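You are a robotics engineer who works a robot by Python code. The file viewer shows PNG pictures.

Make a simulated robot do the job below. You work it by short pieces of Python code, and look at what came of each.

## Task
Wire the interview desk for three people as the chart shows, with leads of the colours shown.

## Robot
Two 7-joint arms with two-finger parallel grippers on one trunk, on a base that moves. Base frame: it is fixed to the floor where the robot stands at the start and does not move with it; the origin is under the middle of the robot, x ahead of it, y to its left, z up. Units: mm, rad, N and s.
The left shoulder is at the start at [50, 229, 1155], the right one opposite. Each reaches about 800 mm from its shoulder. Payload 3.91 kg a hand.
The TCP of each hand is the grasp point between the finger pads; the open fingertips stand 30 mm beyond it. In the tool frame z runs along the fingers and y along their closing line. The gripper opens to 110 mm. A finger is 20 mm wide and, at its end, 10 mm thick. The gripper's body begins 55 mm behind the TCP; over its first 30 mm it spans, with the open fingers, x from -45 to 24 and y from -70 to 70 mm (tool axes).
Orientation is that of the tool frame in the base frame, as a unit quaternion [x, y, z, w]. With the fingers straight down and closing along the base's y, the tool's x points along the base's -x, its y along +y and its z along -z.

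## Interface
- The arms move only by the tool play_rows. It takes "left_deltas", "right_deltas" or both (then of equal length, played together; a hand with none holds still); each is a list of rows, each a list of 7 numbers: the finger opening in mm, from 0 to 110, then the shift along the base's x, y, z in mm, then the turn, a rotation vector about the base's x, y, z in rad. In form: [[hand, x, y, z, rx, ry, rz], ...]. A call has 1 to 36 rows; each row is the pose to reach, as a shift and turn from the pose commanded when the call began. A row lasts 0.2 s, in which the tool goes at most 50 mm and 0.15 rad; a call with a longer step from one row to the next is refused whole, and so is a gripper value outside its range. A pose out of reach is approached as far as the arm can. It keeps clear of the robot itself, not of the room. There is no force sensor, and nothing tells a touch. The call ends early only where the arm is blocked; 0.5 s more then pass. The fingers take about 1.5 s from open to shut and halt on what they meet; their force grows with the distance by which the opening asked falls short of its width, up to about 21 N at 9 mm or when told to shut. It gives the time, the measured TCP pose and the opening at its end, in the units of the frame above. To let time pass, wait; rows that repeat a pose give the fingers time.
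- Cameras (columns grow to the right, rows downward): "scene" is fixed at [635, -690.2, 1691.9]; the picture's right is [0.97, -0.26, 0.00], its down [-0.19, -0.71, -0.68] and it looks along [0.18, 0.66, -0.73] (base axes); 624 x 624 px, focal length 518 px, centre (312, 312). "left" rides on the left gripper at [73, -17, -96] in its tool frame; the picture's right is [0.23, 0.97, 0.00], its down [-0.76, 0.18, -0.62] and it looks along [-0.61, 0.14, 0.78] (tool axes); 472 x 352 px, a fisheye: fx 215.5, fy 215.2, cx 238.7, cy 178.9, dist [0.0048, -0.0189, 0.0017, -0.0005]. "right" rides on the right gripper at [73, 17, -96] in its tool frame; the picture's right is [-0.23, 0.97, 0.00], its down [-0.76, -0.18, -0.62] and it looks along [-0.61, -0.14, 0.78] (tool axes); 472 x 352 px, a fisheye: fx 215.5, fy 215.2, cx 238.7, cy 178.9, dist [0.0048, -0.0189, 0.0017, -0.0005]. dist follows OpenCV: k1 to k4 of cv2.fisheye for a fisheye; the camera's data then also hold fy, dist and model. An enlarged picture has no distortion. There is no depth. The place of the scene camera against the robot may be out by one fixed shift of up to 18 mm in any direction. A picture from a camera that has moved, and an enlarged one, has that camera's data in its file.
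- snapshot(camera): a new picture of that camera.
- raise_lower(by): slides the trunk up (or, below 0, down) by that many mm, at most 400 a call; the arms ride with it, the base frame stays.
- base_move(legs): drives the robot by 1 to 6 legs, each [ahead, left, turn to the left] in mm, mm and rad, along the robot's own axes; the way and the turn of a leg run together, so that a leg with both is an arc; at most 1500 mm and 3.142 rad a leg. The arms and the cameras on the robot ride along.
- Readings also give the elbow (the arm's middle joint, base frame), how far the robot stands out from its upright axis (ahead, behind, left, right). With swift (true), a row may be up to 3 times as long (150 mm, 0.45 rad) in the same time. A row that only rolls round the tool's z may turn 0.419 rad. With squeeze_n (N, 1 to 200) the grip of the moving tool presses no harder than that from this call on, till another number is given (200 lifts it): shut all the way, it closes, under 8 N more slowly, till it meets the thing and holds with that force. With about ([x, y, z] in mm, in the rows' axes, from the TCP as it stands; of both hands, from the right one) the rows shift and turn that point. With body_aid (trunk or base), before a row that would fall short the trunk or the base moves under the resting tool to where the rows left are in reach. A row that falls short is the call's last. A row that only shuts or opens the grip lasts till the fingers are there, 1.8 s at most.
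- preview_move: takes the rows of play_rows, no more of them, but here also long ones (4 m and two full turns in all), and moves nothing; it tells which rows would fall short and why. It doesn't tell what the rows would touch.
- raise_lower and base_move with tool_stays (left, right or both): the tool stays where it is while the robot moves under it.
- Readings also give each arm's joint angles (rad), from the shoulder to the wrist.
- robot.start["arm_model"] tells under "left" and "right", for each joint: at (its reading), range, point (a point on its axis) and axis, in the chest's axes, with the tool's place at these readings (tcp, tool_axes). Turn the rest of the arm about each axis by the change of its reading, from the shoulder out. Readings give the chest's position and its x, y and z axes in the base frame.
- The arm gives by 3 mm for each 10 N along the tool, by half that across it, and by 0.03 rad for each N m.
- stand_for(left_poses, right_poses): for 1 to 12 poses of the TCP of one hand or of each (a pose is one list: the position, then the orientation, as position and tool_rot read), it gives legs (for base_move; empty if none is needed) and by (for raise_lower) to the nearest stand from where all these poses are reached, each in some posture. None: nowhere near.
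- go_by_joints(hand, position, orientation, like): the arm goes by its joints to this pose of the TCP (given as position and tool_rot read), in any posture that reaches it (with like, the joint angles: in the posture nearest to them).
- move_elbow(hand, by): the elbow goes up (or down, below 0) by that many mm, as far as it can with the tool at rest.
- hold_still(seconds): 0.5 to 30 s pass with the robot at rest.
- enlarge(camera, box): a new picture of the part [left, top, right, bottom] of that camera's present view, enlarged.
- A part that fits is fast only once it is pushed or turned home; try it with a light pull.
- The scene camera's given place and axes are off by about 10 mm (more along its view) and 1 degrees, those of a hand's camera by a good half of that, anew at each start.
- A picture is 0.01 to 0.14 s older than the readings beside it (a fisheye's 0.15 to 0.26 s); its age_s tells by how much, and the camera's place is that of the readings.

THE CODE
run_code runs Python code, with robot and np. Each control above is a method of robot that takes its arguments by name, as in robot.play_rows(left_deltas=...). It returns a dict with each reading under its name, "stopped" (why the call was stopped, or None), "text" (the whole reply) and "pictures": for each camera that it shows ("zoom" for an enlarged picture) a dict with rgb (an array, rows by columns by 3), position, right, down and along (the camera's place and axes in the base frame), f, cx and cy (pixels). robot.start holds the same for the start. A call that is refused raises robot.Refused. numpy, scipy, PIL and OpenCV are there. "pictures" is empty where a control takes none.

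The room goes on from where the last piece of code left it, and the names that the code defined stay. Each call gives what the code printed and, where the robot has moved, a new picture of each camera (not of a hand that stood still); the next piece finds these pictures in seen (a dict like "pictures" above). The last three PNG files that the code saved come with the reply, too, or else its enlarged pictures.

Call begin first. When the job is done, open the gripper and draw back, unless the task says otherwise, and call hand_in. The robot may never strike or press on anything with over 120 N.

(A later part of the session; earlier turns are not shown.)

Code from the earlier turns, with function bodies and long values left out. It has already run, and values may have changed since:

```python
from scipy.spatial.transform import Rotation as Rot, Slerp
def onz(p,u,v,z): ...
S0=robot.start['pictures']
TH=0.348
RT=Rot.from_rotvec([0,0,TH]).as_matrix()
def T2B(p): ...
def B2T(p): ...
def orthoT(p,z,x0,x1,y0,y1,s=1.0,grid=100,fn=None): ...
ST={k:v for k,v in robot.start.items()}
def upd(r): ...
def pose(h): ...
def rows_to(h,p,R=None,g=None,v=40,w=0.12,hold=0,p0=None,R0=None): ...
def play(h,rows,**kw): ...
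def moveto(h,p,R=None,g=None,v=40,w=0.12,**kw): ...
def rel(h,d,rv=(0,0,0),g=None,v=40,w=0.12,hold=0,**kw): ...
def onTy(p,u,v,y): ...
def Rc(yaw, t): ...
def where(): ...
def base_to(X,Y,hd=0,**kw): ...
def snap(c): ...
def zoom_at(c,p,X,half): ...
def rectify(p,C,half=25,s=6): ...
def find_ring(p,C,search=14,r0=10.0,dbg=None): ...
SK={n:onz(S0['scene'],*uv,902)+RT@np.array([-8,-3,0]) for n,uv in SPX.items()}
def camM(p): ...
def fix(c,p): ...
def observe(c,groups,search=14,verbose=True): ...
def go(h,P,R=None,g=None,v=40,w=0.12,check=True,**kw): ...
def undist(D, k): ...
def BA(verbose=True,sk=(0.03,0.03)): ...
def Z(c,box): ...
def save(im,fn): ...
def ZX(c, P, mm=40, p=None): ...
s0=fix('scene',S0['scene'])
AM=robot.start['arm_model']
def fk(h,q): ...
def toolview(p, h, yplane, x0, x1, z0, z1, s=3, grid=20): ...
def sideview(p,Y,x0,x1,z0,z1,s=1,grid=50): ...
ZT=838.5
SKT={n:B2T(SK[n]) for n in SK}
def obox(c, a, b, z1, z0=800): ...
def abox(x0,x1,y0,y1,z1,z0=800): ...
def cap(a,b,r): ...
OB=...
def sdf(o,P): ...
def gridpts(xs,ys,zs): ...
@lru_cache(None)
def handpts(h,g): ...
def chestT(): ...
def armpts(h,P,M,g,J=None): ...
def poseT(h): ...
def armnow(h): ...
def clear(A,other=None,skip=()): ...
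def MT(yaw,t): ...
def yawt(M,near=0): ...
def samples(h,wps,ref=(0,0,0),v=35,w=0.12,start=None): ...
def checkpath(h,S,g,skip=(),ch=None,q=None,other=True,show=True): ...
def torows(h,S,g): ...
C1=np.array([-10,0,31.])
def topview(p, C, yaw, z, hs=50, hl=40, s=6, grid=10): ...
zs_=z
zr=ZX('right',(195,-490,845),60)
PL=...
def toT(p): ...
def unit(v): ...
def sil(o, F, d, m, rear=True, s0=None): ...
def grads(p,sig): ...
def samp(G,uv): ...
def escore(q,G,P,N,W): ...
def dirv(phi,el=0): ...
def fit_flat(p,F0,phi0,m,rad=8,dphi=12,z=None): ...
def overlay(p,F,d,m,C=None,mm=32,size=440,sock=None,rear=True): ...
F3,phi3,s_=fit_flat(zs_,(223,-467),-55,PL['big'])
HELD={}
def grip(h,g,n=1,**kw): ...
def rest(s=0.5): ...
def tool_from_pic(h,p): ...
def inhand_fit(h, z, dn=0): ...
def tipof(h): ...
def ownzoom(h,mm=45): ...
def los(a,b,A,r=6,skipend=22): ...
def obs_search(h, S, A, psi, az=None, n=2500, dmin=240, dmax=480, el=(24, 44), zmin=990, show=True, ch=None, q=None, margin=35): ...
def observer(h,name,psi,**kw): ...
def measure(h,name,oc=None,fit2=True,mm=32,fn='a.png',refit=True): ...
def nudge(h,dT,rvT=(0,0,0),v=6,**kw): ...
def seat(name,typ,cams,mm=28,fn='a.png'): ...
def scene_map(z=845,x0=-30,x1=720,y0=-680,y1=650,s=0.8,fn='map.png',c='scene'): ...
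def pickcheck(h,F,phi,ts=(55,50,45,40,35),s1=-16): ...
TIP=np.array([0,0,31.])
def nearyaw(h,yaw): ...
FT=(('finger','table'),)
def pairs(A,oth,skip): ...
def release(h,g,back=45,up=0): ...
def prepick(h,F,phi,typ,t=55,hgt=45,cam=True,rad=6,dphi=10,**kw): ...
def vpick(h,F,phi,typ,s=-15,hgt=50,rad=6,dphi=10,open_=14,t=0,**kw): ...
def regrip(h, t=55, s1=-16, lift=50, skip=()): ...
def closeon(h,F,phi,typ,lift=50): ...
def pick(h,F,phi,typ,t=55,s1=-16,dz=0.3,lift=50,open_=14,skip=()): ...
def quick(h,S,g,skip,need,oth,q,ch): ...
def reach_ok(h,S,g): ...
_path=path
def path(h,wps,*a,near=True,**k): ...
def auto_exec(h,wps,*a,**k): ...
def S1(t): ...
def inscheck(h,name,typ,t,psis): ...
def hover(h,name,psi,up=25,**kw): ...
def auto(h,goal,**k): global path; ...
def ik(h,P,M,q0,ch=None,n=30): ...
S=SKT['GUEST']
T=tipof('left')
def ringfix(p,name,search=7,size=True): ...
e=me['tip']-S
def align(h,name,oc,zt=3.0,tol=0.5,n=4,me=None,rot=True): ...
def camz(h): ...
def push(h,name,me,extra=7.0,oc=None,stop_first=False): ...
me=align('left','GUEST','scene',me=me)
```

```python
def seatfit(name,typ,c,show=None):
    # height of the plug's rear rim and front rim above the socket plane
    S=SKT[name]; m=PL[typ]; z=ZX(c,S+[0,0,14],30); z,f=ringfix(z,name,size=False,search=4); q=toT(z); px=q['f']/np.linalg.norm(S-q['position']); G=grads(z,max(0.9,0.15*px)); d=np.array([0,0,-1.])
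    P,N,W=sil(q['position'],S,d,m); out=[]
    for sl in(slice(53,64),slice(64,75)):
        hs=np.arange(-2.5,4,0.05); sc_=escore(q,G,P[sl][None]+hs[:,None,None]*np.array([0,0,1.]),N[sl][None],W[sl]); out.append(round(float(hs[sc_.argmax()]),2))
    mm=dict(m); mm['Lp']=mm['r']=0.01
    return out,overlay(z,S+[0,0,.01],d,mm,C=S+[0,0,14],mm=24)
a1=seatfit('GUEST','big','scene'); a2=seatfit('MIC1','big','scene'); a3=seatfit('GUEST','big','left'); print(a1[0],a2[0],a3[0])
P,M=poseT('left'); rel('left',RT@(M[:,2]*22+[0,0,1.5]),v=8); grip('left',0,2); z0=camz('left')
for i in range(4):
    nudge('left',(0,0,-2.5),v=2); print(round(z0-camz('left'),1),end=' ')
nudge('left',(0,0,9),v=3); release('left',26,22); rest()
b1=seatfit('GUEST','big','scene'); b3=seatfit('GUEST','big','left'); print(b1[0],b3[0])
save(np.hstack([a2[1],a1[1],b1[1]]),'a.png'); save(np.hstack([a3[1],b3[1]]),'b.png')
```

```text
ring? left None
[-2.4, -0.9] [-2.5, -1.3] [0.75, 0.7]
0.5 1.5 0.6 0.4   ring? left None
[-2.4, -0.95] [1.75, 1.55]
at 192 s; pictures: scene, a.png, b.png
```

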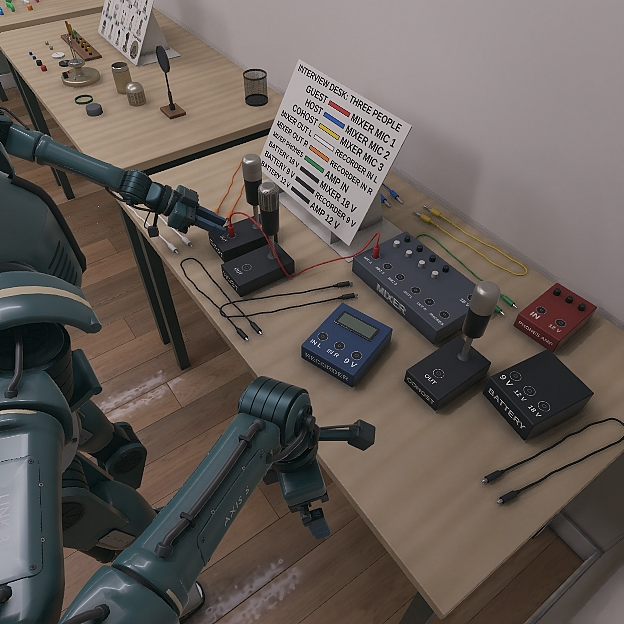

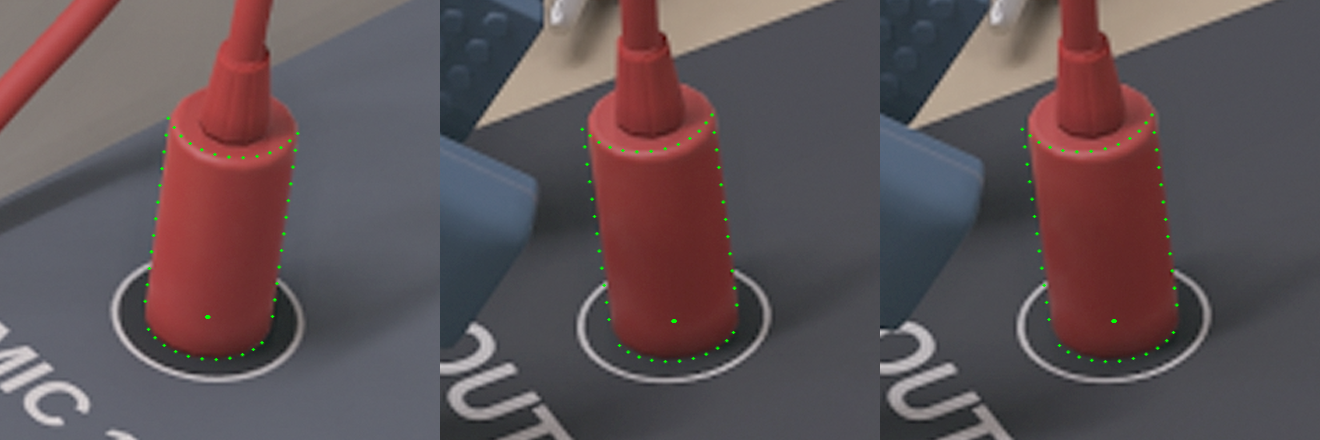

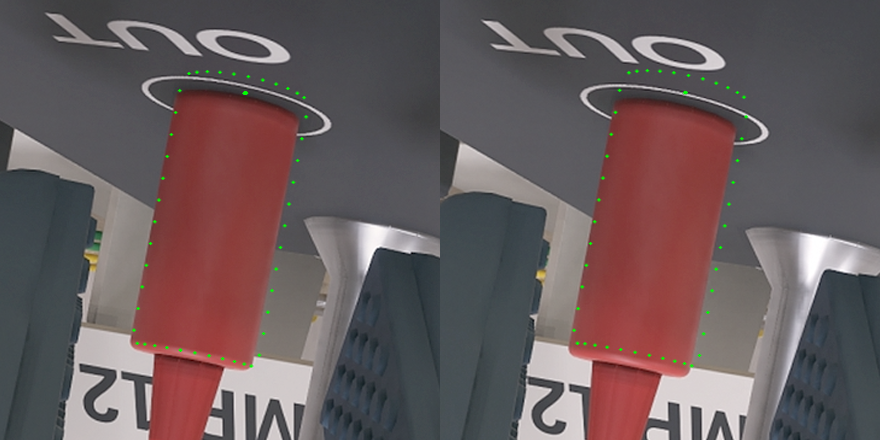

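```python
def baseT():
    x,y,hd=ST['robot x, y, heading']; return (*B2T([x,y,0])[:2],np.degrees(hd-TH))
def Rz(a): return Rot.from_rotvec([0,0,np.radians(a)]).as_matrix()
def bodypts(cz):
    P=[[x,y,z,0] for x,y in[(110,0),(105,110),(70,165),(0,175),(-80,160),(105,-110),(70,-165),(0,-175),(-80,-160)] for z in(790,830)]
    P+=[[x,y,cz+dz,0] for x,y in[(170,0),(150,110),(150,-110)] for dz in(-90,0,60)]
    return np.array(P,float)
def base_go(X,Y,hd=0,dry=False,stay=None,margin=20):
    x0,y0,h0=baseT(); A={h:armnow(h) for h in('left','right') if h!=stay}; worst={}; cz=ST['chest position'][2]
    o0=np.array([x0,y0,0]); n=int(np.hypot(X-x0,Y-y0)/25+abs(hd-h0)/4)+1
    for s in np.linspace(0,1,n+1):
        o=o0+s*np.array([X-x0,Y-y0,0]); R=Rz(s*(hd-h0)); B={}
        for h in A:
            for k,v in A[h].items(): B[h+k]=np.c_[o+(v[:,:3]-o0)@R.T,v[:,3]]
        b=bodypts(cz); B['trunk']=np.c_[o+b[:,:3]@Rz(h0+s*(hd-h0)).T,b[:,3]]
        for d,k,nm in clear(B)[:4]: worst[k,nm]=min(worst.get((k,nm),1e9),round(d))
    ws=sorted((d,k) for k,d in worst.items()); print('base way',ws[:3])
    if dry: return
    if ws[0][0]<margin: raise Exception('base clearance')
    # a few short legs so that way and turn follow the checked line
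    m=1 if abs(hd-h0)<4 else int(np.ceil(abs(hd-h0)/12)); legs=[]
    for i in range(m):
        a=h0+(hd-h0)*(i+0.5)/m; d=Rz(-a)@np.array([X-x0,Y-y0,0])/m; legs.append([float(d[0]),float(d[1]),float(np.radians(hd-h0)/m)])
    r=upd(robot.base_move(legs=legs,**({'tool_stays':stay} if stay else {}))); print('base',np.round(baseT(),1))
    if r['stopped']: print(r['text']); raise Exception('base stopped')
def chest_at(X,Y,hd,cz): return np.array([X,Y,cz]),Rz(hd)
def standcheck(h,X,Y,hd,cz,poses,g=20,ref=(0,0,0),seeds=None,skip=FT):
    ch=chest_at(X,Y,hd,cz); rg=np.array(AM[h]['range']); out=[]
    for Q,yaw,t in poses:
        M=MT(yaw,t); P=np.array(Q,float)-M@np.array(ref,float); best=None
        for q0 in seeds or [ST[h+'_joint angles'],[1.6,.5,-1.5,1.5,-1.5,1.2,0],[1.6,.5,-1.5,1.5,1.2,-1.2,0]]:
            q,e,J=ik(h,P,M,q0,ch,n=60); c=clear(armpts(h,P,M,g,J),None,skip)[0]
            if best is None or e<best[0]-0.5: best=(e,q,c)
        print('  ',np.round(Q),yaw,t,'err %.1f'%best[0],np.round(best[1],1),(round(best[2][0]),*best[2][1:]))
P,M=poseT('left'); path('left',[(P-M[:,2]*60+[0,0,40],None,None)],v=20)
auto('left',((-20,330,1150),-130,0),g=30)
sc=fix('scene',snap('scene')); zs=ZX('scene',(660,-220,840),90)
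save(topview(zs,(650,-230),0,840.5,70,80,s=4),'a.png')
for t in(35,45):
  for st in[(-240,20,35,1160),(-225,20,35,1160),(-240,50,45,1160)]:
    print(st); standcheck('right',*st,[((668,-258,ZT),0,t)],ref=C1)
where()
```

```text
left rows 5 ik 0.3 [(31, 'finger', 'guestbase', 0)] q [ 0.9  1.5 -1.4  2.1 -2.4  0.2 -2.6]
plan [([-20, 330, 1150], -130, 0)]
left rows 15 ik 0.1 [] q [ 1.3  1.4 -1.   2.1 -1.4  1.8 -1.6]
(-240, 20, 35, 1160)
   [ 668. -258.  838.] 0 35 err 46.5 [ 1.3  1.  -2.   0.4 -1.   0.6 -0.1] (21, 'body', 'amp')
(-225, 20, 35, 1160)
   [ 668. -258.  838.] 0 35 err 20.8 [ 1.3  0.9 -1.6  0.2 -1.2  0.7 -0.2] (21, 'body', 'amp')
(-240, 50, 45, 1160)
   [ 668. -258.  838.] 0 35 err 100.9 [ 0.9  1.2 -0.9  0.4  1.5 -0.7 -3. ] (21, 'body', 'amp')
(-240, 20, 35, 1160)
   [ 668. -258.  838.] 0 45 err 9.2 [ 1.2  0.8 -1.5  0.1 -1.2  0.5 -0.3] (16, 'body', 'amp')
(-225, 20, 35, 1160)
   [ 668. -258.  838.] 0 45 err 0.2 [ 1.2  1.  -1.6  0.4 -1.4  0.5  0. ] (16, 'body', 'amp')
(-240, 50, 45, 1160)
   [ 668. -258.  838.] 0 45 err 0.2 [ 1.1  1.1 -1.7  0.2 -0.7  0.5 -0.4] (16, 'body', 'amp')
left T [ -19.7  329.2 1148.4] z [-0.01  0.   -1.  ] x [-0.64 -0.77  0.  ] g 29.7 elb [-253.  491. 1249.] q [ 1.19  1.41 -0.89  2.09 -1.47  1.87 -1.59]
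right T [ -96.  -458.5 1048.9] z [ 0.17 -0.06 -0.98] x [ 0.92 -0.34  0.18] g 110.2 elb [-399. -569. 1286.] q [ 1.29  1.89 -1.45  2.38  1.39 -1.29 -2.27]
base T [-373.  -40.] hd -0.1 chest z 1260.7 t 196.8
at 197 s; pictures: scene, left, a.png
```

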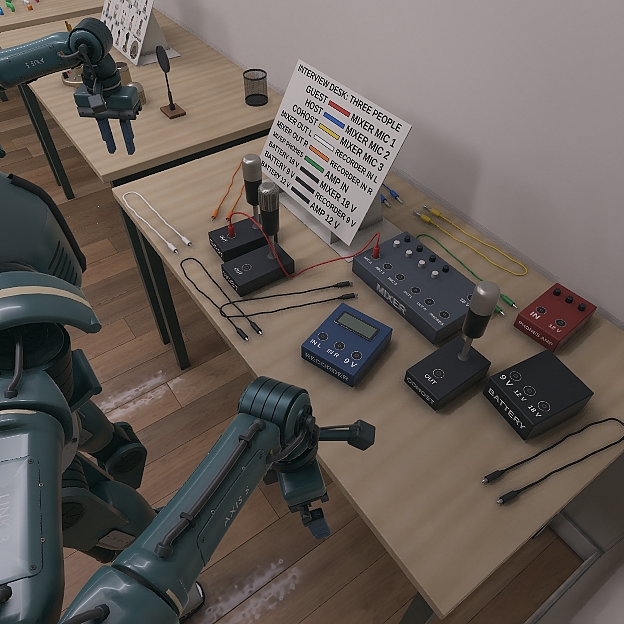

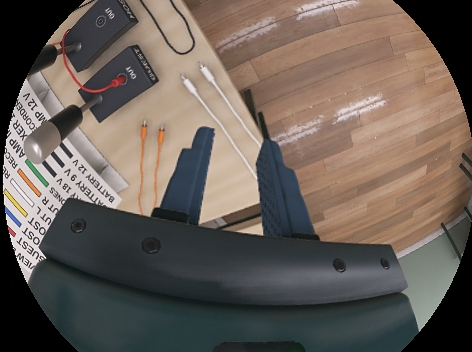

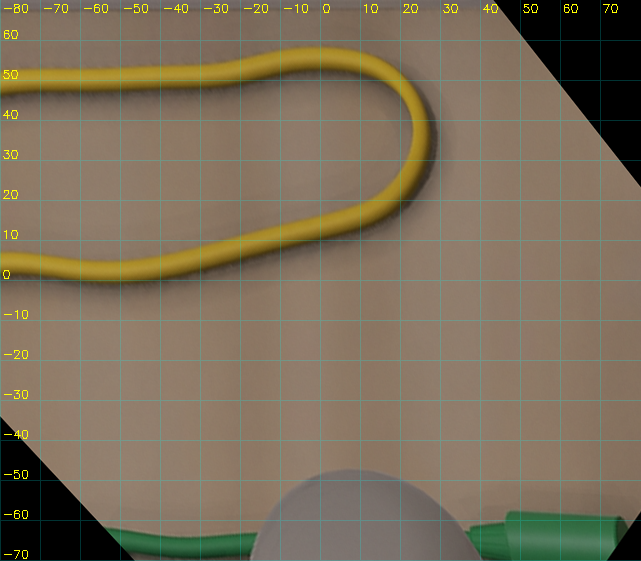

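```python
for uv in [(112,189),(441,616),(600,313),(400,178)]: print(uv,B2T(onz(s0,*uv,ZT)).round(0))
print('wall',B2T(onz(fix('scene',S0['scene']),597,566,0)))
OB['table']=abox(-3,716,-667,645,ZT,760); OB['wall']=abox(725,1000,-1000,2000,3000,0)
for st in[(-245,90,40,1110),(-235,90,40,1110),(-235,110,45,1110)]:
    print(st); standcheck('right',*st,[((679,-253.5,ZT),-20,50),((679,-253.5,ZT),-20,45),((686,-255,ZT),-5,50),((640,-230,1000),-20,60),((600,-120,1250),-10,80)],ref=C1)
```

```text
(112, 189) [  1. 648. 838.]
(441, 616) [   3. -662.  838.]
(600, 313) [ 726. -435.  838.]
(400, 178) [715. 225. 838.]
wall [ 751.52 -807.18    0.  ]
(-245, 90, 40, 1110)
   [ 679. -254.  838.] -20 50 err 4.7 [ 1.2  1.  -1.5  0.1  1.5 -0.5 -2.8] (27, 'finger', 'wall')
   [ 679. -254.  838.] -20 45 err 17.7 [ 1.3  1.  -1.5  0.1  1.5 -0.6 -2.8] (26, 'finger', 'wall')
   [ 686. -255.  838.] -5 50 err 16.2 [ 1.2  1.1 -1.6  0.2 -1.   0.5 -0.3] (24, 'finger', 'wall')
   [ 640 -230 1000] -20 60 err 0.0 [ 1.4  1.5 -1.4  1.1  0.7 -0.9 -2.1] (69, 'finger', 'wall')
   [ 600 -120 1250] -10 80 err 0.0 [ 1.5  1.4 -0.9  1.4  0.5 -1.2 -2.4] (104, 'body', 'chart')
(-235, 90, 40, 1110)
   [ 679. -254.  838.] -20 50 err 0.2 [ 1.2  1.1 -1.6  0.4  1.3 -0.5 -2.5] (27, 'finger', 'wall')
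   [ 679. -254.  838.] -20 45 err 6.3 [ 1.3  1.  -1.5  0.1  1.5 -0.6 -2.9] (26, 'finger', 'wall')
   [ 686. -255.  838.] -5 50 err 4.8 [ 1.2  1.  -1.6  0.1 -1.   0.5 -0.3] (24, 'finger', 'wall')
   [ 640 -230 1000] -20 60 err 0.0 [ 1.4  1.5 -1.4  1.2  0.7 -0.9 -2.1] (69, 'finger', 'wall')
   [ 600 -120 1250] -10 80 err 0.0 [ 1.5  1.4 -0.8  1.5  0.5 -1.2 -2.4] (104, 'body', 'chart')
(-235, 110, 45, 1110)
   [ 679. -254.  838.] -20 50 err 0.2 [ 1.2  1.3 -1.8  0.4  1.6 -0.4 -2.6] (27, 'finger', 'wall')
   [ 679. -254.  838.] -20 45 err 4.9 [ 1.2  1.1 -1.6  0.1  1.8 -0.6 -3. ] (26, 'finger', 'wall')
   [ 686. -255.  838.] -5 50 err 6.5 [ 1.1  1.2 -1.8  0.1 -0.6  0.5 -0.5] (24, 'finger', 'wall')
   [ 640 -230 1000] -20 60 err 0.0 [ 1.5  1.7 -1.5  1.2  0.8 -0.8 -2.1] (69, 'finger', 'wall')
   [ 600 -120 1250] -10 80 err 0.0 [ 1.4  1.6 -0.8  1.5  0.5 -1.2 -2.4] (104, 'body', 'chart')
at 197 s; pictures: none, as the robot has not moved
```

```python
auto('right',((60,-420,1380),-60,55),g=24)
auto('left',((-120,330,1200),-130,0),g=30)
upd(robot.raise_lower(by=-160)); where()
base_go(-270,100,42)
where()
z=Z('scene',[0,130,330,460])
```

```text
plan [([-4, -406, 1206], -33, 31), ([60, -420, 1380], -60, 55)]
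right rows 12 ik 0.4 [] q [ 2.6  0.9 -2.   1.9  1.2 -2.  -1.5]
plan [([-120, 330, 1200], -130, 0)]
left rows 4 ik 0.0 [] q [ 1.4  1.7 -0.8  2.3 -1.2  1.9 -1.5]
left T [-117.9  330.9 1038.2] z [-0.  0. -1.] x [-0.64 -0.77  0.  ] g 29.7 elb [-344.  498. 1122.] q [ 1.33  1.71 -0.83  2.33 -1.18  1.91 -1.57]
right T [  58.  -420.9 1221.7] z [ 0.41 -0.71 -0.57] x [ 0.29 -0.5   0.82] g 23.9 elb [-208. -510. 1262.] q [ 2.55  0.95 -1.99  1.94  1.24 -2.01 -1.5 ]
base T [-373.  -40.] hd -0.1 chest z 1102.3 t 203.6
base way [(105, ('trunk', 'table')), (138, ('rightbody', 'hostmic')), (149, ('rightbody', 'guestmic'))]
base [-270.6  100.5   42.3]
left T [-330.5  546.4 1037.9] z [-0. -0. -1.] x [ 0.04 -1.    0.  ] g 29.7 elb [-612.  518. 1120.] q [ 1.33  1.71 -0.83  2.33 -1.18  1.91 -1.57]
right T [ 307.2  110.9 1220.2] z [ 0.78 -0.25 -0.57] x [ 0.55 -0.17  0.82] g 23.9 elb [ 172. -139. 1259.] q [ 2.55  0.95 -1.99  1.94  1.24 -2.01 -1.5 ]
base T [-271.  100.] hd 42.3 chest z 1101.9 t 207.1
at 207 s; pictures: scene, right, left, 561_zoom.png
```

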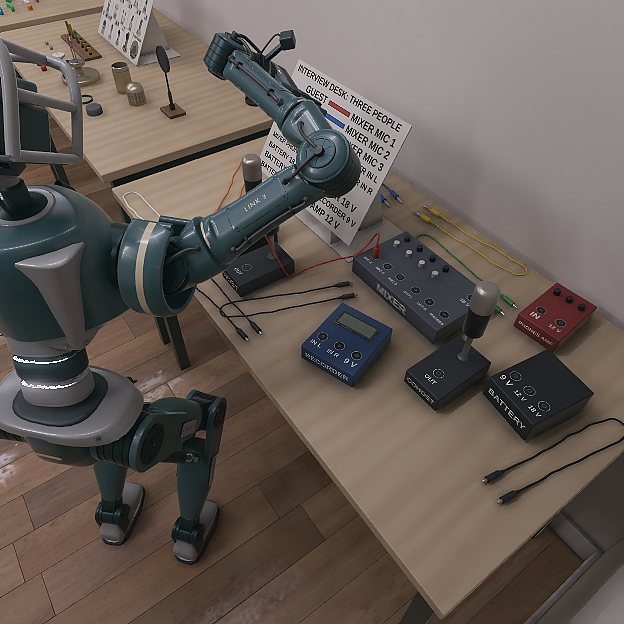

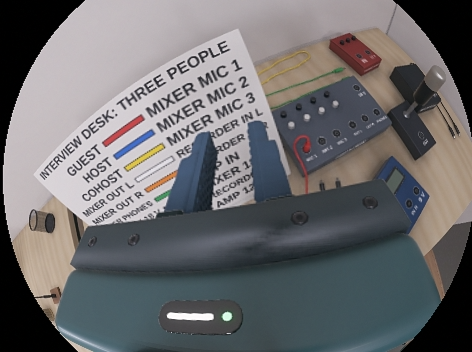

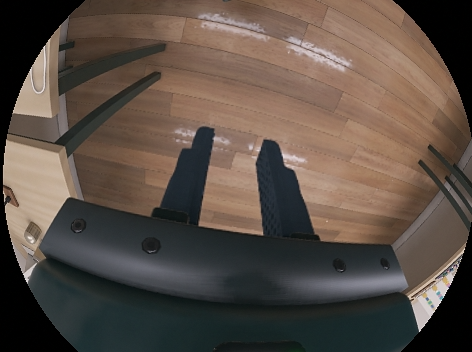

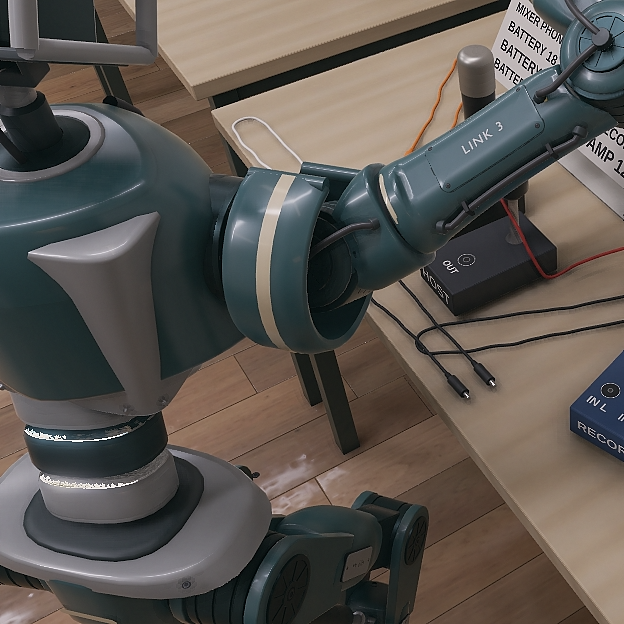

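```python
print('pelvis',onTy(z,272,520,30).round(0),'hip',onTy(z,300,535,-30).round(0),'thigh',onTy(z,345,505,20).round(0),'knee',onTy(z,428,520,100).round(0))
base_go(-215,100,42)
auto('right',((665,-250,ZT+50),-15,48),g=24,ref=C1,post=[((682,-254,ZT),-15,48)],pre=[((380,-50,1180),None,None)])
rest(); zr=ZX('right',(680,-254,840),45)
save(topview(zr,(680,-254),0,840.5,40,40,s=7),'a.png'); where()
```

```text
pelvis [-201.   30.  693.] hip [-185.  -30.  725.] thigh [-117.   20.  664.] knee [ 11. 100. 408.]
base way [(50, ('trunk', 'table')), (115, ('rightfinger', 'chart')), (136, ('rightbody', 'hostmic'))]
base [-210.   101.4   41.3]
[('ik j[6] mid', 150)]
Traceback (most recent call last):
  File "code55", line 4, in <module>
    auto('right',((665,-250,ZT+50),-15,48),g=24,ref=C1,post=[((682,-254,ZT),-15,48)],pre=[((380,-50,1180),None,None)])
    ~~~~^^^^^^^^^^^^^^^^^^^^^^^^^^^^^^^^^^^^^^^^^^^^^^^^^^^^^^^^^^^^^^^^^^^^^^^^^^^^^^^^^^^^^^^^^^^^^^^^^^^^^^^^^^^^^^
  File "code37", line 54, in auto
    raise Exception('no plan (%.0f s)'%(time.time()-T0))
Exception: no plan (5 s)
at 208 s; pictures: scene, right, left
```

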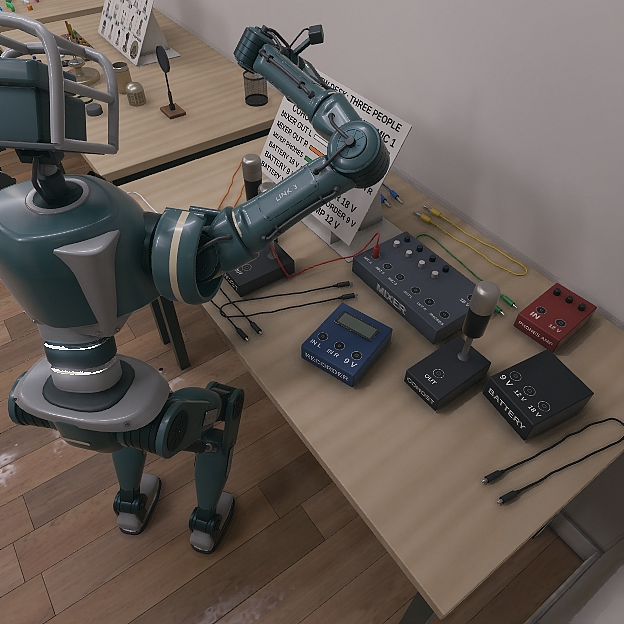

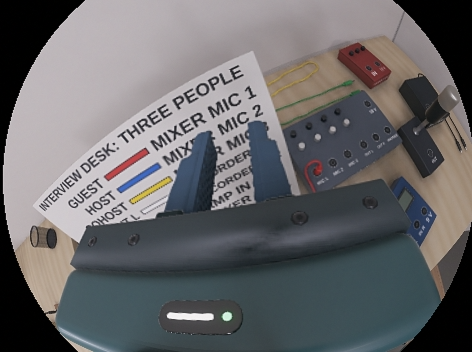

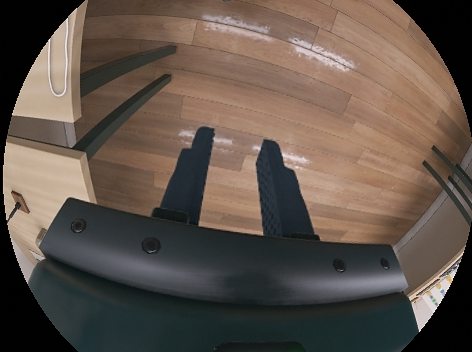

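```python
auto('right',((665,-250,ZT+50),-15,48),g=24,ref=C1,post=[((682,-254,ZT),-15,48)],pre=[((440,20,1260),-10,70),((520,-140,1150),-10,65)])
rest(); zr=ZX('right',(680,-254,840),45)
save(topview(zr,(680,-254),0,840.5,40,40,s=7),'a.png'); where()
```

```text
plan [([440, 20, 1260], -10, 70), ([520, -140, 1150], -10, 65), ([665, -250, 888], -15, 48)]
right rows 21 ik 0.2 [] q [ 1.4  1.5 -1.6  0.9  1.2 -0.7 -2.4]
left T [-271.   545.2 1039. ] z [-0. -0. -1.] x [ 0.03 -1.    0.  ] g 29.7 elb [-547.  519. 1124.] q [ 1.31  1.71 -0.8   2.33 -1.18  1.91 -1.57]
right T [ 649.5 -242.   915.1] z [ 0.72 -0.2  -0.67] x [ 0.64 -0.17  0.74] g 23.9 elb [ 219. -233. 1107.] q [ 1.96  1.45 -2.3   0.93  1.26 -0.62 -2.38]
base T [-210.  101.] hd 41.3 chest z 1100.5 t 214.0
at 214 s; pictures: scene, right, a.png
```

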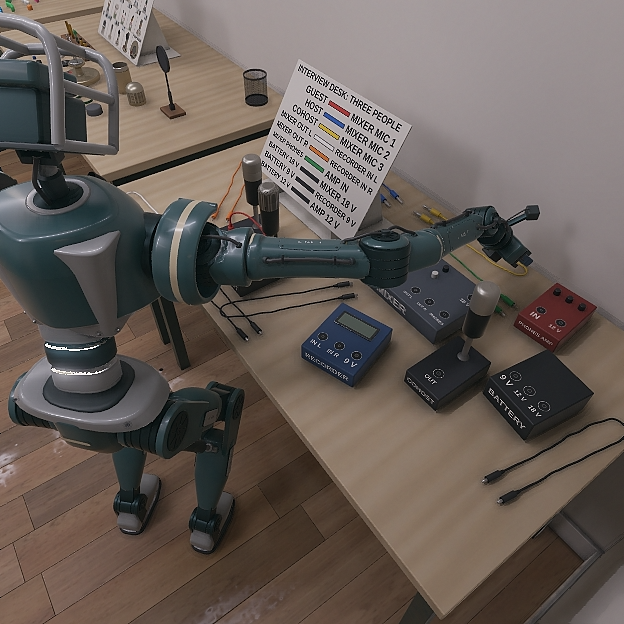

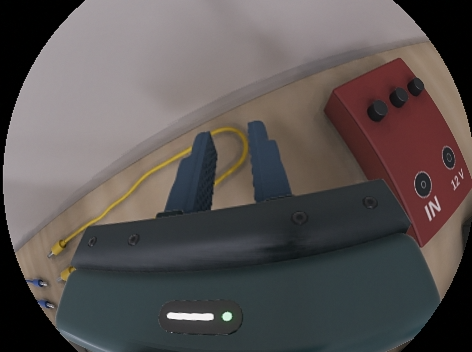

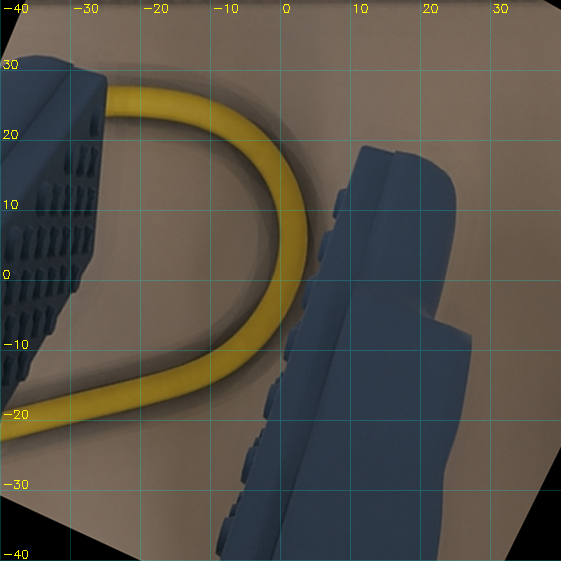

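```python
def cablegrab(h,Q,yaw,t,g=16,dz=-0.8,lift=25):
    ref=C1 if t>3 else TIP
    path(h,[((Q[0],Q[1],ZT+18),yaw,t)],g=g,ref=ref,v=20,skip=FT,margin=3)
    path(h,[((Q[0],Q[1],ZT+dz),yaw,t)],g=g,ref=ref,v=5,skip=FT,margin=3)
    P,M=poseT(h); print('corner',(P+M@ref).round(1))
    grip(h,0,2); print('width',ST[h+'_grip_width']); rel(h,(0,0,lift),v=8); rest(); print('width',ST[h+'_grip_width'])
    P,M=poseT(h); save(ZX(h,P+M@ref,45)['rgb'],'a.png')
cablegrab('right',(682,-255.4),-15,45)
```

```text
right rows 2 ik 0.1 [(25, 'finger', 'wall', 1)] q [ 1.6  1.3 -2.   0.6  1.6 -0.6 -2.7]
  now [(25, 'finger', 'wall'), (43, 'body', 'amp')]
right rows 5 ik 0.2 [(25, 'finger', 'wall', 4), (36, 'body', 'table', 4), (39, 'body', 'amp', 4), (39, 'body', 'ampknobs', 4)] q [ 1.4  1.3 -1.8  0.6  1.5 -0.6 -2.7]
  now [(25, 'finger', 'wall'), (37, 'body', 'table')]
corner [ 682.  -256.3  838.8]
width 3.3
width 3.3
at 220 s; pictures: scene, right, a.png
```

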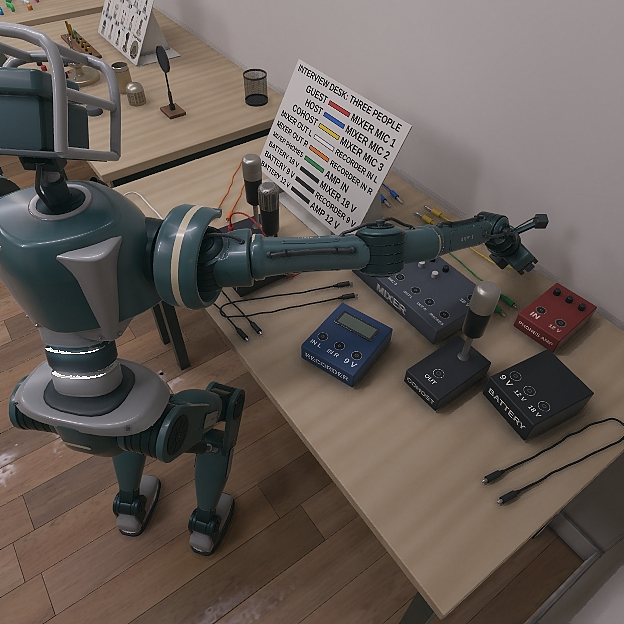

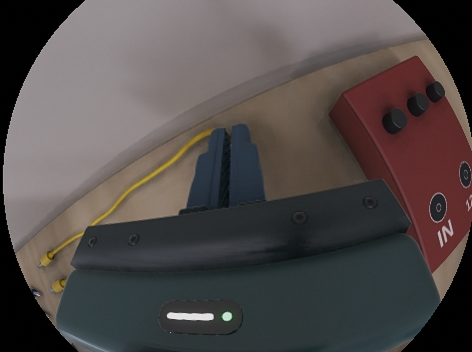

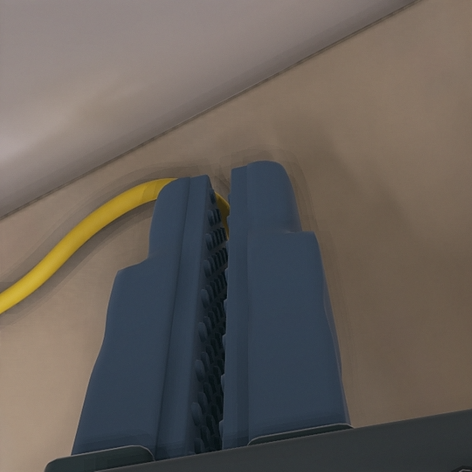

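```python
path('right',[((665,-225,950),-10,50),((650,-170,1060),-5,60),((630,-130,1170),0,70),((600,-130,1280),0,75)],ref=C1,v=22)
rest(1.5); where()
z=Z('scene',[330,60,560,290])
```

```text
right rows 23 ik 0.1 [(32, 'finger', 'wall', 0)] q [ 2.   1.4 -1.1  1.4  0.8 -1.3 -2.7]
left T [-269.3  545.  1039. ] z [-0. -0. -1.] x [ 0.03 -1.    0.  ] g 29.7 elb [-548.  519. 1124.] q [ 1.12  1.72 -0.6   2.31 -1.14  1.91 -1.57]
right T [ 572.8 -129.2 1297.7] z [ 0.96  0.   -0.27] x [ 0.27 -0.01  0.96] g 2.8 elb [ 211. -241. 1131.] q [ 2.31  1.45 -1.5   1.39  0.84 -1.22 -2.68]
base T [-210.  101.] hd 41.3 chest z 1090.0 t 227.2
at 228 s; pictures: scene, right, 585_zoom.png
```

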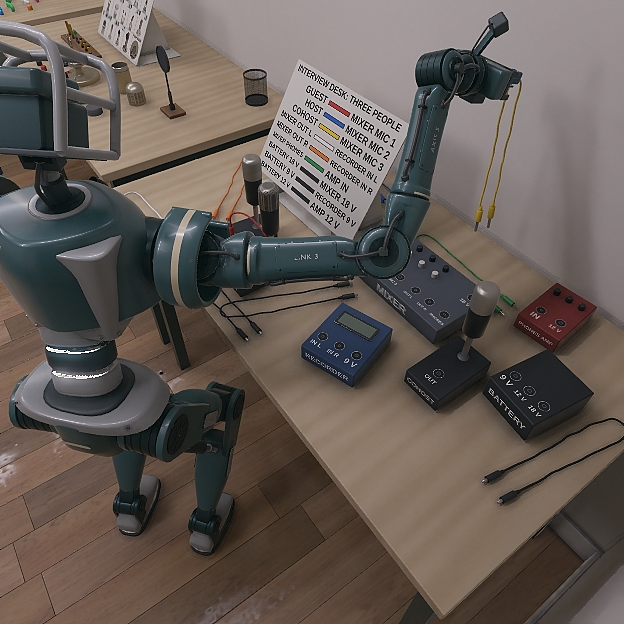

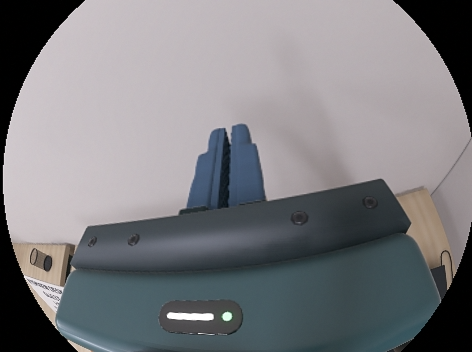

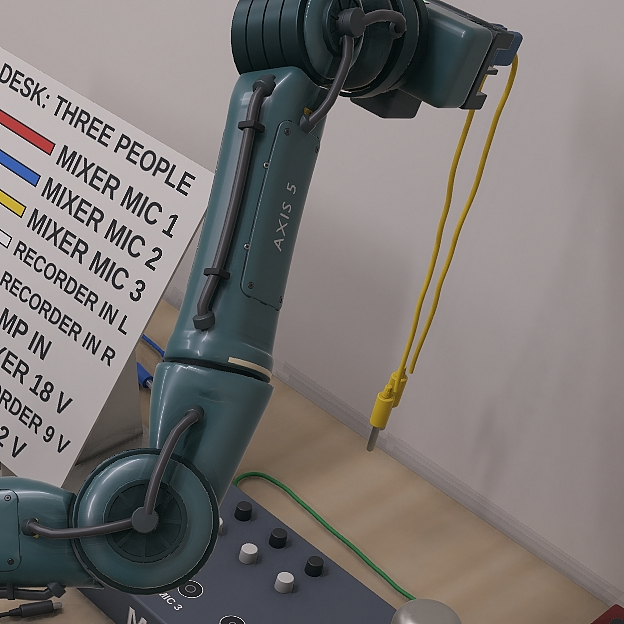

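```python
upd(robot.raise_lower(by=130))
path('right',[((460,-150,1390),0,70),((300,-220,1370),10,60)],ref=C1,v=22)
base_go(-330,0,20,stay='right'); base_go(-370,-120,0,stay='right'); rest(2); where()
```

```text
right rows 16 ik 0.3 [] q [ 1.7  2.2 -0.5  2.   1.7 -1.7 -2.8]
base way [(45, ('trunk', 'table')), (139, ('trunk', 'hostbase')), (196, ('trunk', 'guestbase'))]
base [-326.8    0.7   20.5]
base way [(187, ('trunk', 'table')), (297, ('leftbody', 'guestmic')), (297, ('leftbody', 'hostmic'))]
base [-373.8 -122.     0.5]
left T [-122.   253.2 1169.6] z [-0. -0. -1.] x [-0.64 -0.77  0.  ] g 29.7 elb [-350.  415. 1253.] q [ 1.15  1.72 -0.63  2.31 -1.15  1.91 -1.57]
right T [ 280.4 -217.1 1392.4] z [ 0.86  0.15 -0.49] x [0.49 0.09 0.87] g 2.8 elb [ -30. -431. 1303.] q [ 1.81  0.34 -1.04  1.24  0.91 -1.39 -2.51]
base T [-374. -122.] hd 0.5 chest z 1224.4 t 249.6
at 250 s; pictures: scene, right, left
```

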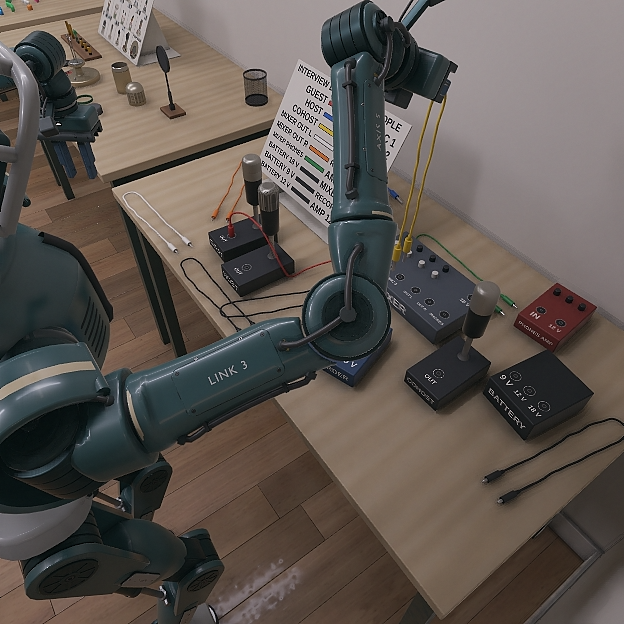

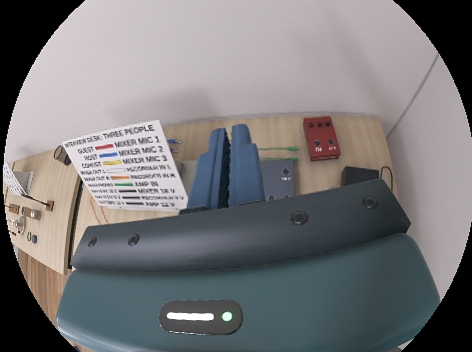

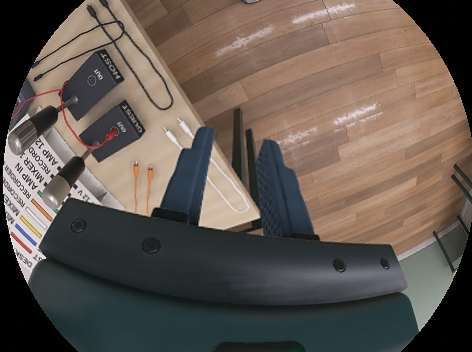

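```python
def laylead(h,E,phi,L,yaw,t=45,pre=(),drag=15,v=18,g=20,wait=2.0):
    u=dirv(phi); E=np.array([E[0],E[1],ZT]); T=E+u*(L+drag); up=np.array([0,0,1.])
    path(h,list(pre)+[(T+up*(L+40),yaw,t)],ref=C1,v=22); rest(wait)
    path(h,[(T+up*(L+3),yaw,t),(T-u*70+up*(L-50),yaw,t),(T-u*(0.6*L)+up*(0.52*L),yaw,t),(T-u*(L-15)+up*45,yaw,t),(E+u*3+up*10,yaw,t),(E+up*2,yaw,t)],ref=C1,v=v,skip=FT,margin=3)
    grip(h,g,2); rel(h,(0,0,50),v=15)
laylead('right',(22,-228),-55,345,35,pre=[((170,-330,1300),25,50)])
auto('right',((120,-330,1100),0,30),g=34); rest()
pr=fix('right',snap('right')); zs=ZX('right',(170,-440,845),110)
save(topview(zs,(170,-440),0,845.5,100,100,s=3,grid=20),'a.png'); where()
```

```text
right rows 21 ik 173.4 [] q [ 1.4  1.  -0.7  1.2  1.6 -1.5 -3. ]
Traceback (most recent call last):
  File "code60", line 7, in <module>
    laylead('right',(22,-228),-55,345,35,pre=[((170,-330,1300),25,50)])
    ~~~~~~~^^^^^^^^^^^^^^^^^^^^^^^^^^^^^^^^^^^^^^^^^^^^^^^^^^^^^^^^^^^^
  File "code60", line 4, in laylead
    path(h,list(pre)+[(T+up*(L+40),yaw,t)],ref=C1,v=22); rest(wait)
    ~~~~^^^^^^^^^^^^^^^^^^^^^^^^^^^^^^^^^^^^^^^^^^^^^^^
  File "code40", line 9, in path
    return _path(h,out,*a,**k)
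  File "code22", line 110, in path
    if not t.startswith('every row is in reach'): raise Exception('preview: '+t)
                                                  ^^^^^^^^^^^^^^^^^^^^^^^^^^^^^^
Exception: preview: right hand would fall short: row 15, 16, 17, 18, 19, 20, 21 (row 15: joint 7 at its end (1 is at the shoulder); short by 17.0 mm and 0.017 rad; another posture of the arm reaches the last pose; with body_aid the robot looks for a place from which the rows are in reach)
at 254 s; pictures: scene
```

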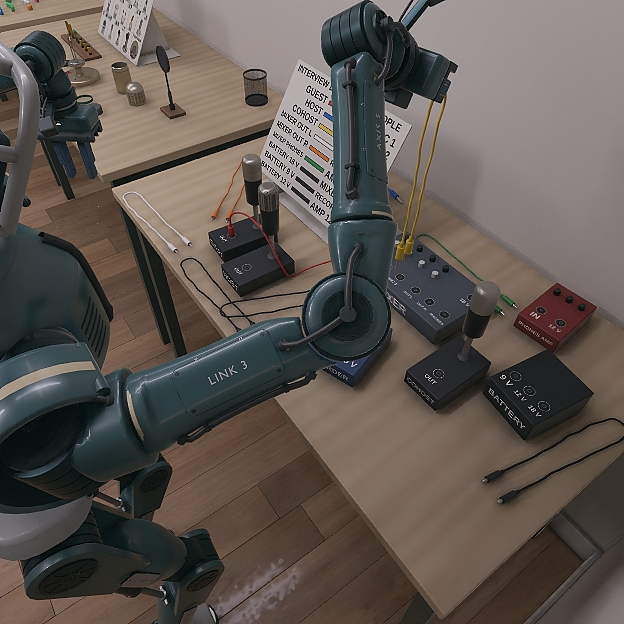

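```python
def laywps(E,phi,L,yaw,t,drag=15):
    u=dirv(phi); E=np.array([E[0],E[1],ZT]); T=E+u*(L+drag); up=np.array([0,0,1.]); yaw=np.broadcast_to(yaw,2)
    pts=[T+up*(L+40),T+up*(L+3),T-u*70+up*(L-50),T-u*(0.6*L)+up*(0.52*L),T-u*(L-15)+up*45,E+u*3+up*10,E+up*2]
    return [(p_,yaw[0]+(yaw[1]-yaw[0])*s,t) for p_,s in zip(pts,[0,0,.2,.6,1,1,1])]
def laylead(h,wps,pre=(),v=18,g=20,wait=2.0):
    path(h,list(pre)+wps[:1],ref=C1,v=22); rest(wait)
    path(h,wps[1:],ref=C1,v=v,skip=FT,margin=3)
    grip(h,g,2); rel(h,(0,0,50),v=15)
pre=[((170,-330,1300),0,50)]; wps=laywps((22,-228),-55,345,(-5,10),45)
path('right',pre+wps,ref=C1,dry=True,skip=FT)
laylead('right',wps,pre)
auto('right',((120,-330,1100),0,30),g=34); rest()
zs=ZX('right',(170,-440,845),110)
save(topview(zs,(170,-440),0,845.5,100,100,s=3,grid=20),'a.png'); where()
```

```text
right rows 33 ik 0.2 [] q [ 0.8  0.8 -1.6  2.2 -0.  -1.3 -1.6]
every row is in reach
right rows 19 ik 0.2 [] q [ 1.9  1.1 -1.5  1.6  1.3 -1.3 -2.6]
right rows 33 ik 0.1 [] q [ 0.7  0.8 -1.5  2.2 -0.1 -1.3 -1.7]
plan [([120, -330, 1100], 0, 30)]
right rows 7 ik 0.1 [] q [ 1.4  0.9 -1.2  2.1  1.1 -1.6 -2.1]
left T [-121.3  253.7 1169. ] z [-0. -0. -1.] x [-0.64 -0.77  0.  ] g 29.7 elb [-348.  420. 1253.] q [ 1.15  1.72 -0.63  2.31 -1.15  1.92 -1.57]
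right T [ 119.1 -329.8 1098.6] z [ 0.5   0.   -0.87] x [ 0.87 -0.    0.5 ] g 34.1 elb [-116. -573. 1156.] q [ 1.2   0.87 -0.99  2.07  1.03 -1.67 -2.13]
base T [-374. -122.] hd 0.5 chest z 1223.1 t 279.9
at 280 s; pictures: scene, right, a.png
```

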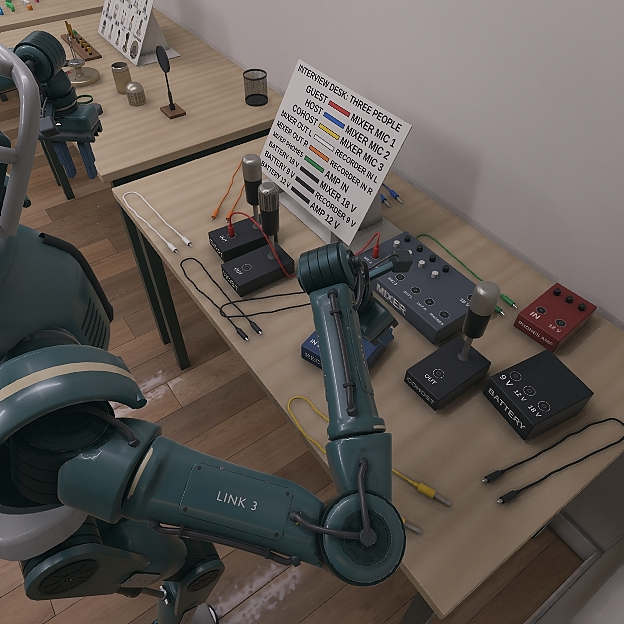

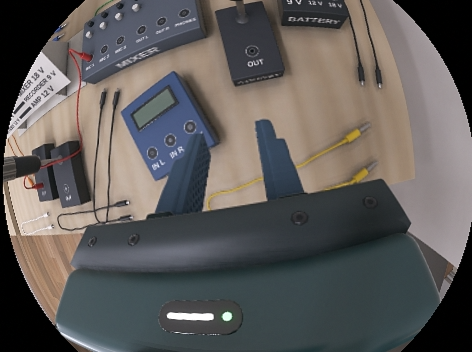

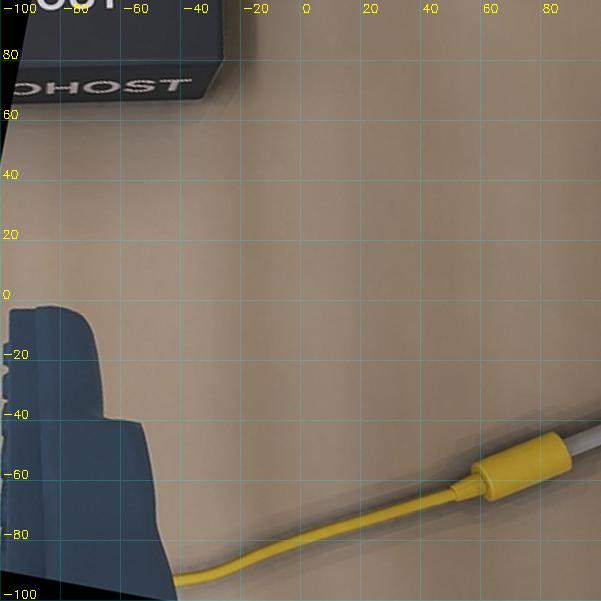

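```python
pr=fix('right',snap('right'))
def locate(c,p,uvF,uvT,typ,rad=8,dphi=14):
    z_=ZT+PL[typ]['R']; F0=B2T(onz(p,*uvF,z_)); T0=B2T(onz(p,*uvT,z_)); ph0=np.degrees(np.arctan2(*(T0-F0)[1::-1]))
    zz=ZX(c,F0,55); F,phi,s_=fit_flat(zz,F0,ph0,PL[typ],rad=rad,dphi=dphi); print('plug',F.round(1),round(phi,1),s_); return F,phi
FA,pA=locate('right',pr,(359,131),(371,124),'big'); FB,pB=locate('right',pr,(367,172),(378,164),'big')
F,phi=prepick('right',FA,pA,'big')
inscheck('right','COHOST','big',55,(180,195,210))
pick('right',F,phi,'big')
```

```text
plug [ 119.6 -526.4  845.5] -68.0 1.37
plug [  46.4 -532.6  845.5] -64.4 1.38
plan [([114, -513, 884], -68, 55)]
right rows 11 ik 0.2 [] q [ 1.   0.9 -1.5  1.8  0.3 -1.8 -1. ]
plug [ 118.5 -526.4  845.5] -68.0 1.52
55 [(22, 'body', 'table'), (56, 'wrist', 'table'), (88, 'body', 'cobase')]
COHOST 180 [(46, 'finger', 'table'), (59, 'finger', 'costem'), (68, 'body', 'comic')]
COHOST 195 [(46, 'finger', 'table'), (57, 'finger', 'costem'), (66, 'body', 'cobase')]
COHOST 210 [(46, 'finger', 'table'), (53, 'finger', 'costem'), (59, 'body', 'comic')]
right rows 2 ik 0.0 [] q [ 0.8  0.8 -1.2  1.7  0.2 -1.8 -1.1]
right rows 4 ik 0.0 [(22, 'body', 'table', 3)] q [ 0.8  0.8 -1.3  1.7  0.1 -1.8 -1.1]
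  now [(23, 'body', 'table'), (58, 'wrist', 'table')]
fit [ 118.1 -527.8  845.5] -68.7 1.02
width 12.9 12.9 refit (array([-0.15,  0.05, -0.21]), np.float64(0.99)) F [ 4.8  0.4 42.5] d [0.57 0.   0.82]
at 289 s; pictures: scene, right, a.png, b.png
```

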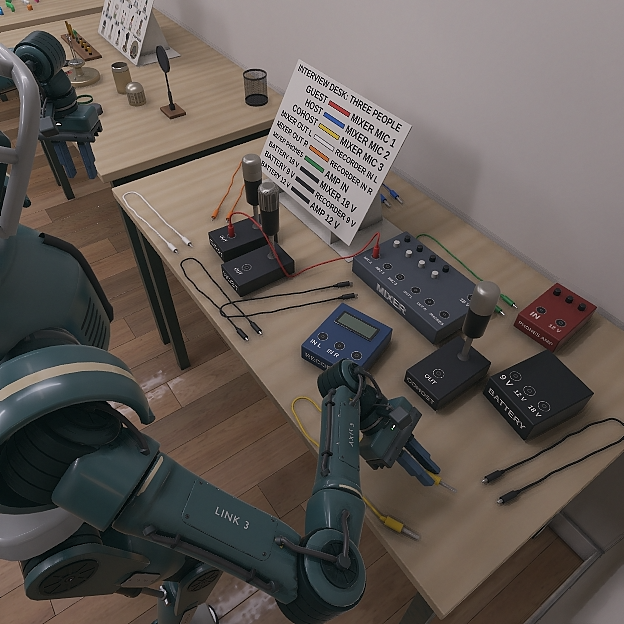

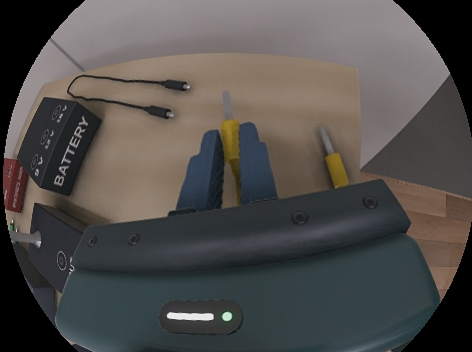

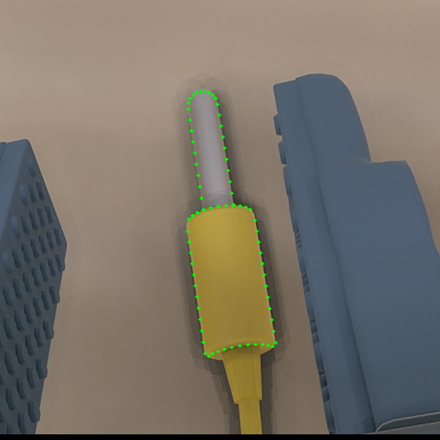

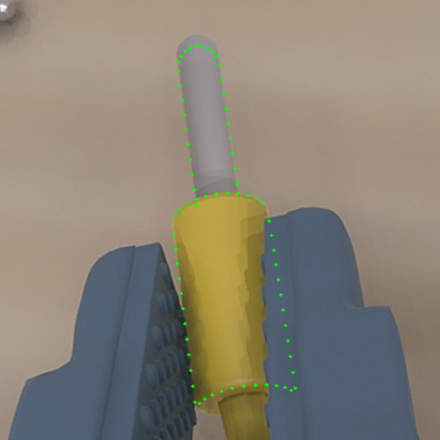

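```python
def fitdims(p,F,phi,m):
    q=toT(p); px=q['f']/np.linalg.norm(F-q['position']); G=grads(p,max(0.8,0.15*px)); m=dict(m); d=dirv(phi); F=F.copy()
    for it in range(2):
        for k,rg_ in(('Lp',4),('L',4),('R',1.5),('r',1.0)):
            vs=m[k]+np.linspace(-rg_,rg_,41); m[k]=float(vs[np.argmax([escore(q,G,*sil(q['position'],F,d,{**m,k:v})) for v in vs])])
        F,phi,s_=fit_flat(p,F,phi,m,rad=1,dphi=0.1); d=dirv(phi)
    return {k:round(v,2) for k,v in m.items()},F,phi,s_
zz=ZX('right',FB,45); m,F,phi,s_=fitdims(zz,FB,pB,PL['big']); print(m,F,phi,s_)
save(np.hstack([overlay(zz,F,dirv(phi),m,mm=36),overlay(zz,None,None,m,C=F,mm=36)]),'c.png')
print(fitdims(zs_,F3,phi3,PL['big']))
```

```text
{'R': 7.08, 'L': 28.8, 'r': 4.17, 'Lp': 25.5} [  44.49 -533.55  845.58] -65.24666360218257 0.41
({'R': 6.85, 'L': 28.2, 'r': 3.17, 'Lp': 29.9}, array([ 223.24, -466.72,  845.35]), -53.126580634013635, 1.43)
at 289 s; pictures: c.png
```

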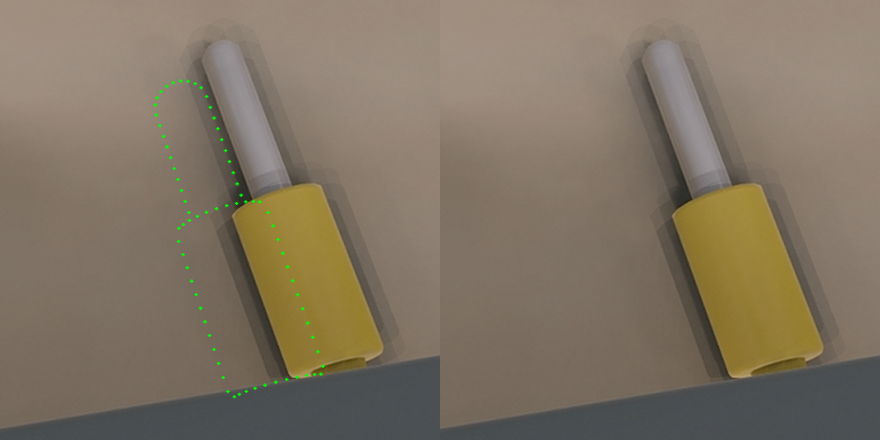

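```python
FB,pB,s_=fit_flat(zz,FB,pB,PL['big'],rad=12); print(fitdims(zz,FB,pB,PL['big']))
PL['big'].update(L=28.3,Lp=30.2,R=6.95)
hover('right','COHOST',195,up=14,pre=[((150,-500,930),None,40)],box=((130,-480,900),(250,-330,980)))
where()
x=observer('left','COHOST',195); rest()
me=measure('right','COHOST','left')
```

```text
({'R': 6.92, 'L': 28.4, 'r': 3.12, 'Lp': 30.3}, array([  36.38, -538.  ,  845.42]), -64.50329556901097, 1.57)
plan [([150, -500, 930], None, 40), ([281, -363, 894], -165, -35)]
right rows 22 ik 0.3 [] q [ 1.   0.7 -1.   1.4  1.  -1.1  0.4]
left T [-121.3  253.7 1169. ] z [-0. -0. -1.] x [-0.64 -0.77  0.  ] g 29.7 elb [-348.  420. 1254.] q [ 1.15  1.72 -0.63  2.31 -1.15  1.91 -1.57]
right T [ 261.1 -366.7  960.6] z [ 0.55  0.15 -0.82] x [-0.79 -0.22 -0.57] g 12.9 elb [-119. -486. 1030.] q [ 0.74  0.49 -0.48  1.42  0.66 -1.3   0.09]
base T [-374. -122.] hd 0.5 chest z 1223.3 t 294.5
obs 5.6 [ 184.  -98. 1020.] [301.  65. 109.  34. 407.]
obs 6.1 [ 173. -158. 1024.] [309.  72. 117.  37. 374.]
obs 6.1 [ 223.  -80. 1074.] [278.  53.  98.  42. 433.]
plan [([-79, 183, 1122], -109, 14), ([20, -27, 1119], -89, 54), ([184, -98, 1020], -59, 65)]
left rows 15 ik 0.1 [] q [ 0.9  0.6 -1.   1.7 -1.9  0.6 -0.3]
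own: refit (array([ 2.66, -0.16, -0.44]), np.float64(1.22)) ring (89, np.float64(10.23)) tip-hole [-0.74  2.02  9.11] axis [ 0.01 -0.01 -1.  ]
side: range,pitch,y [-4.33  2.81 -0.66] score 1.06 ring (90, np.float64(10.21)) tip-hole [-4.02  1.6  11.9 ] axis [-0.04 -0.02 -1.  ]
at 299 s; pictures: scene, right, left, a.png
```

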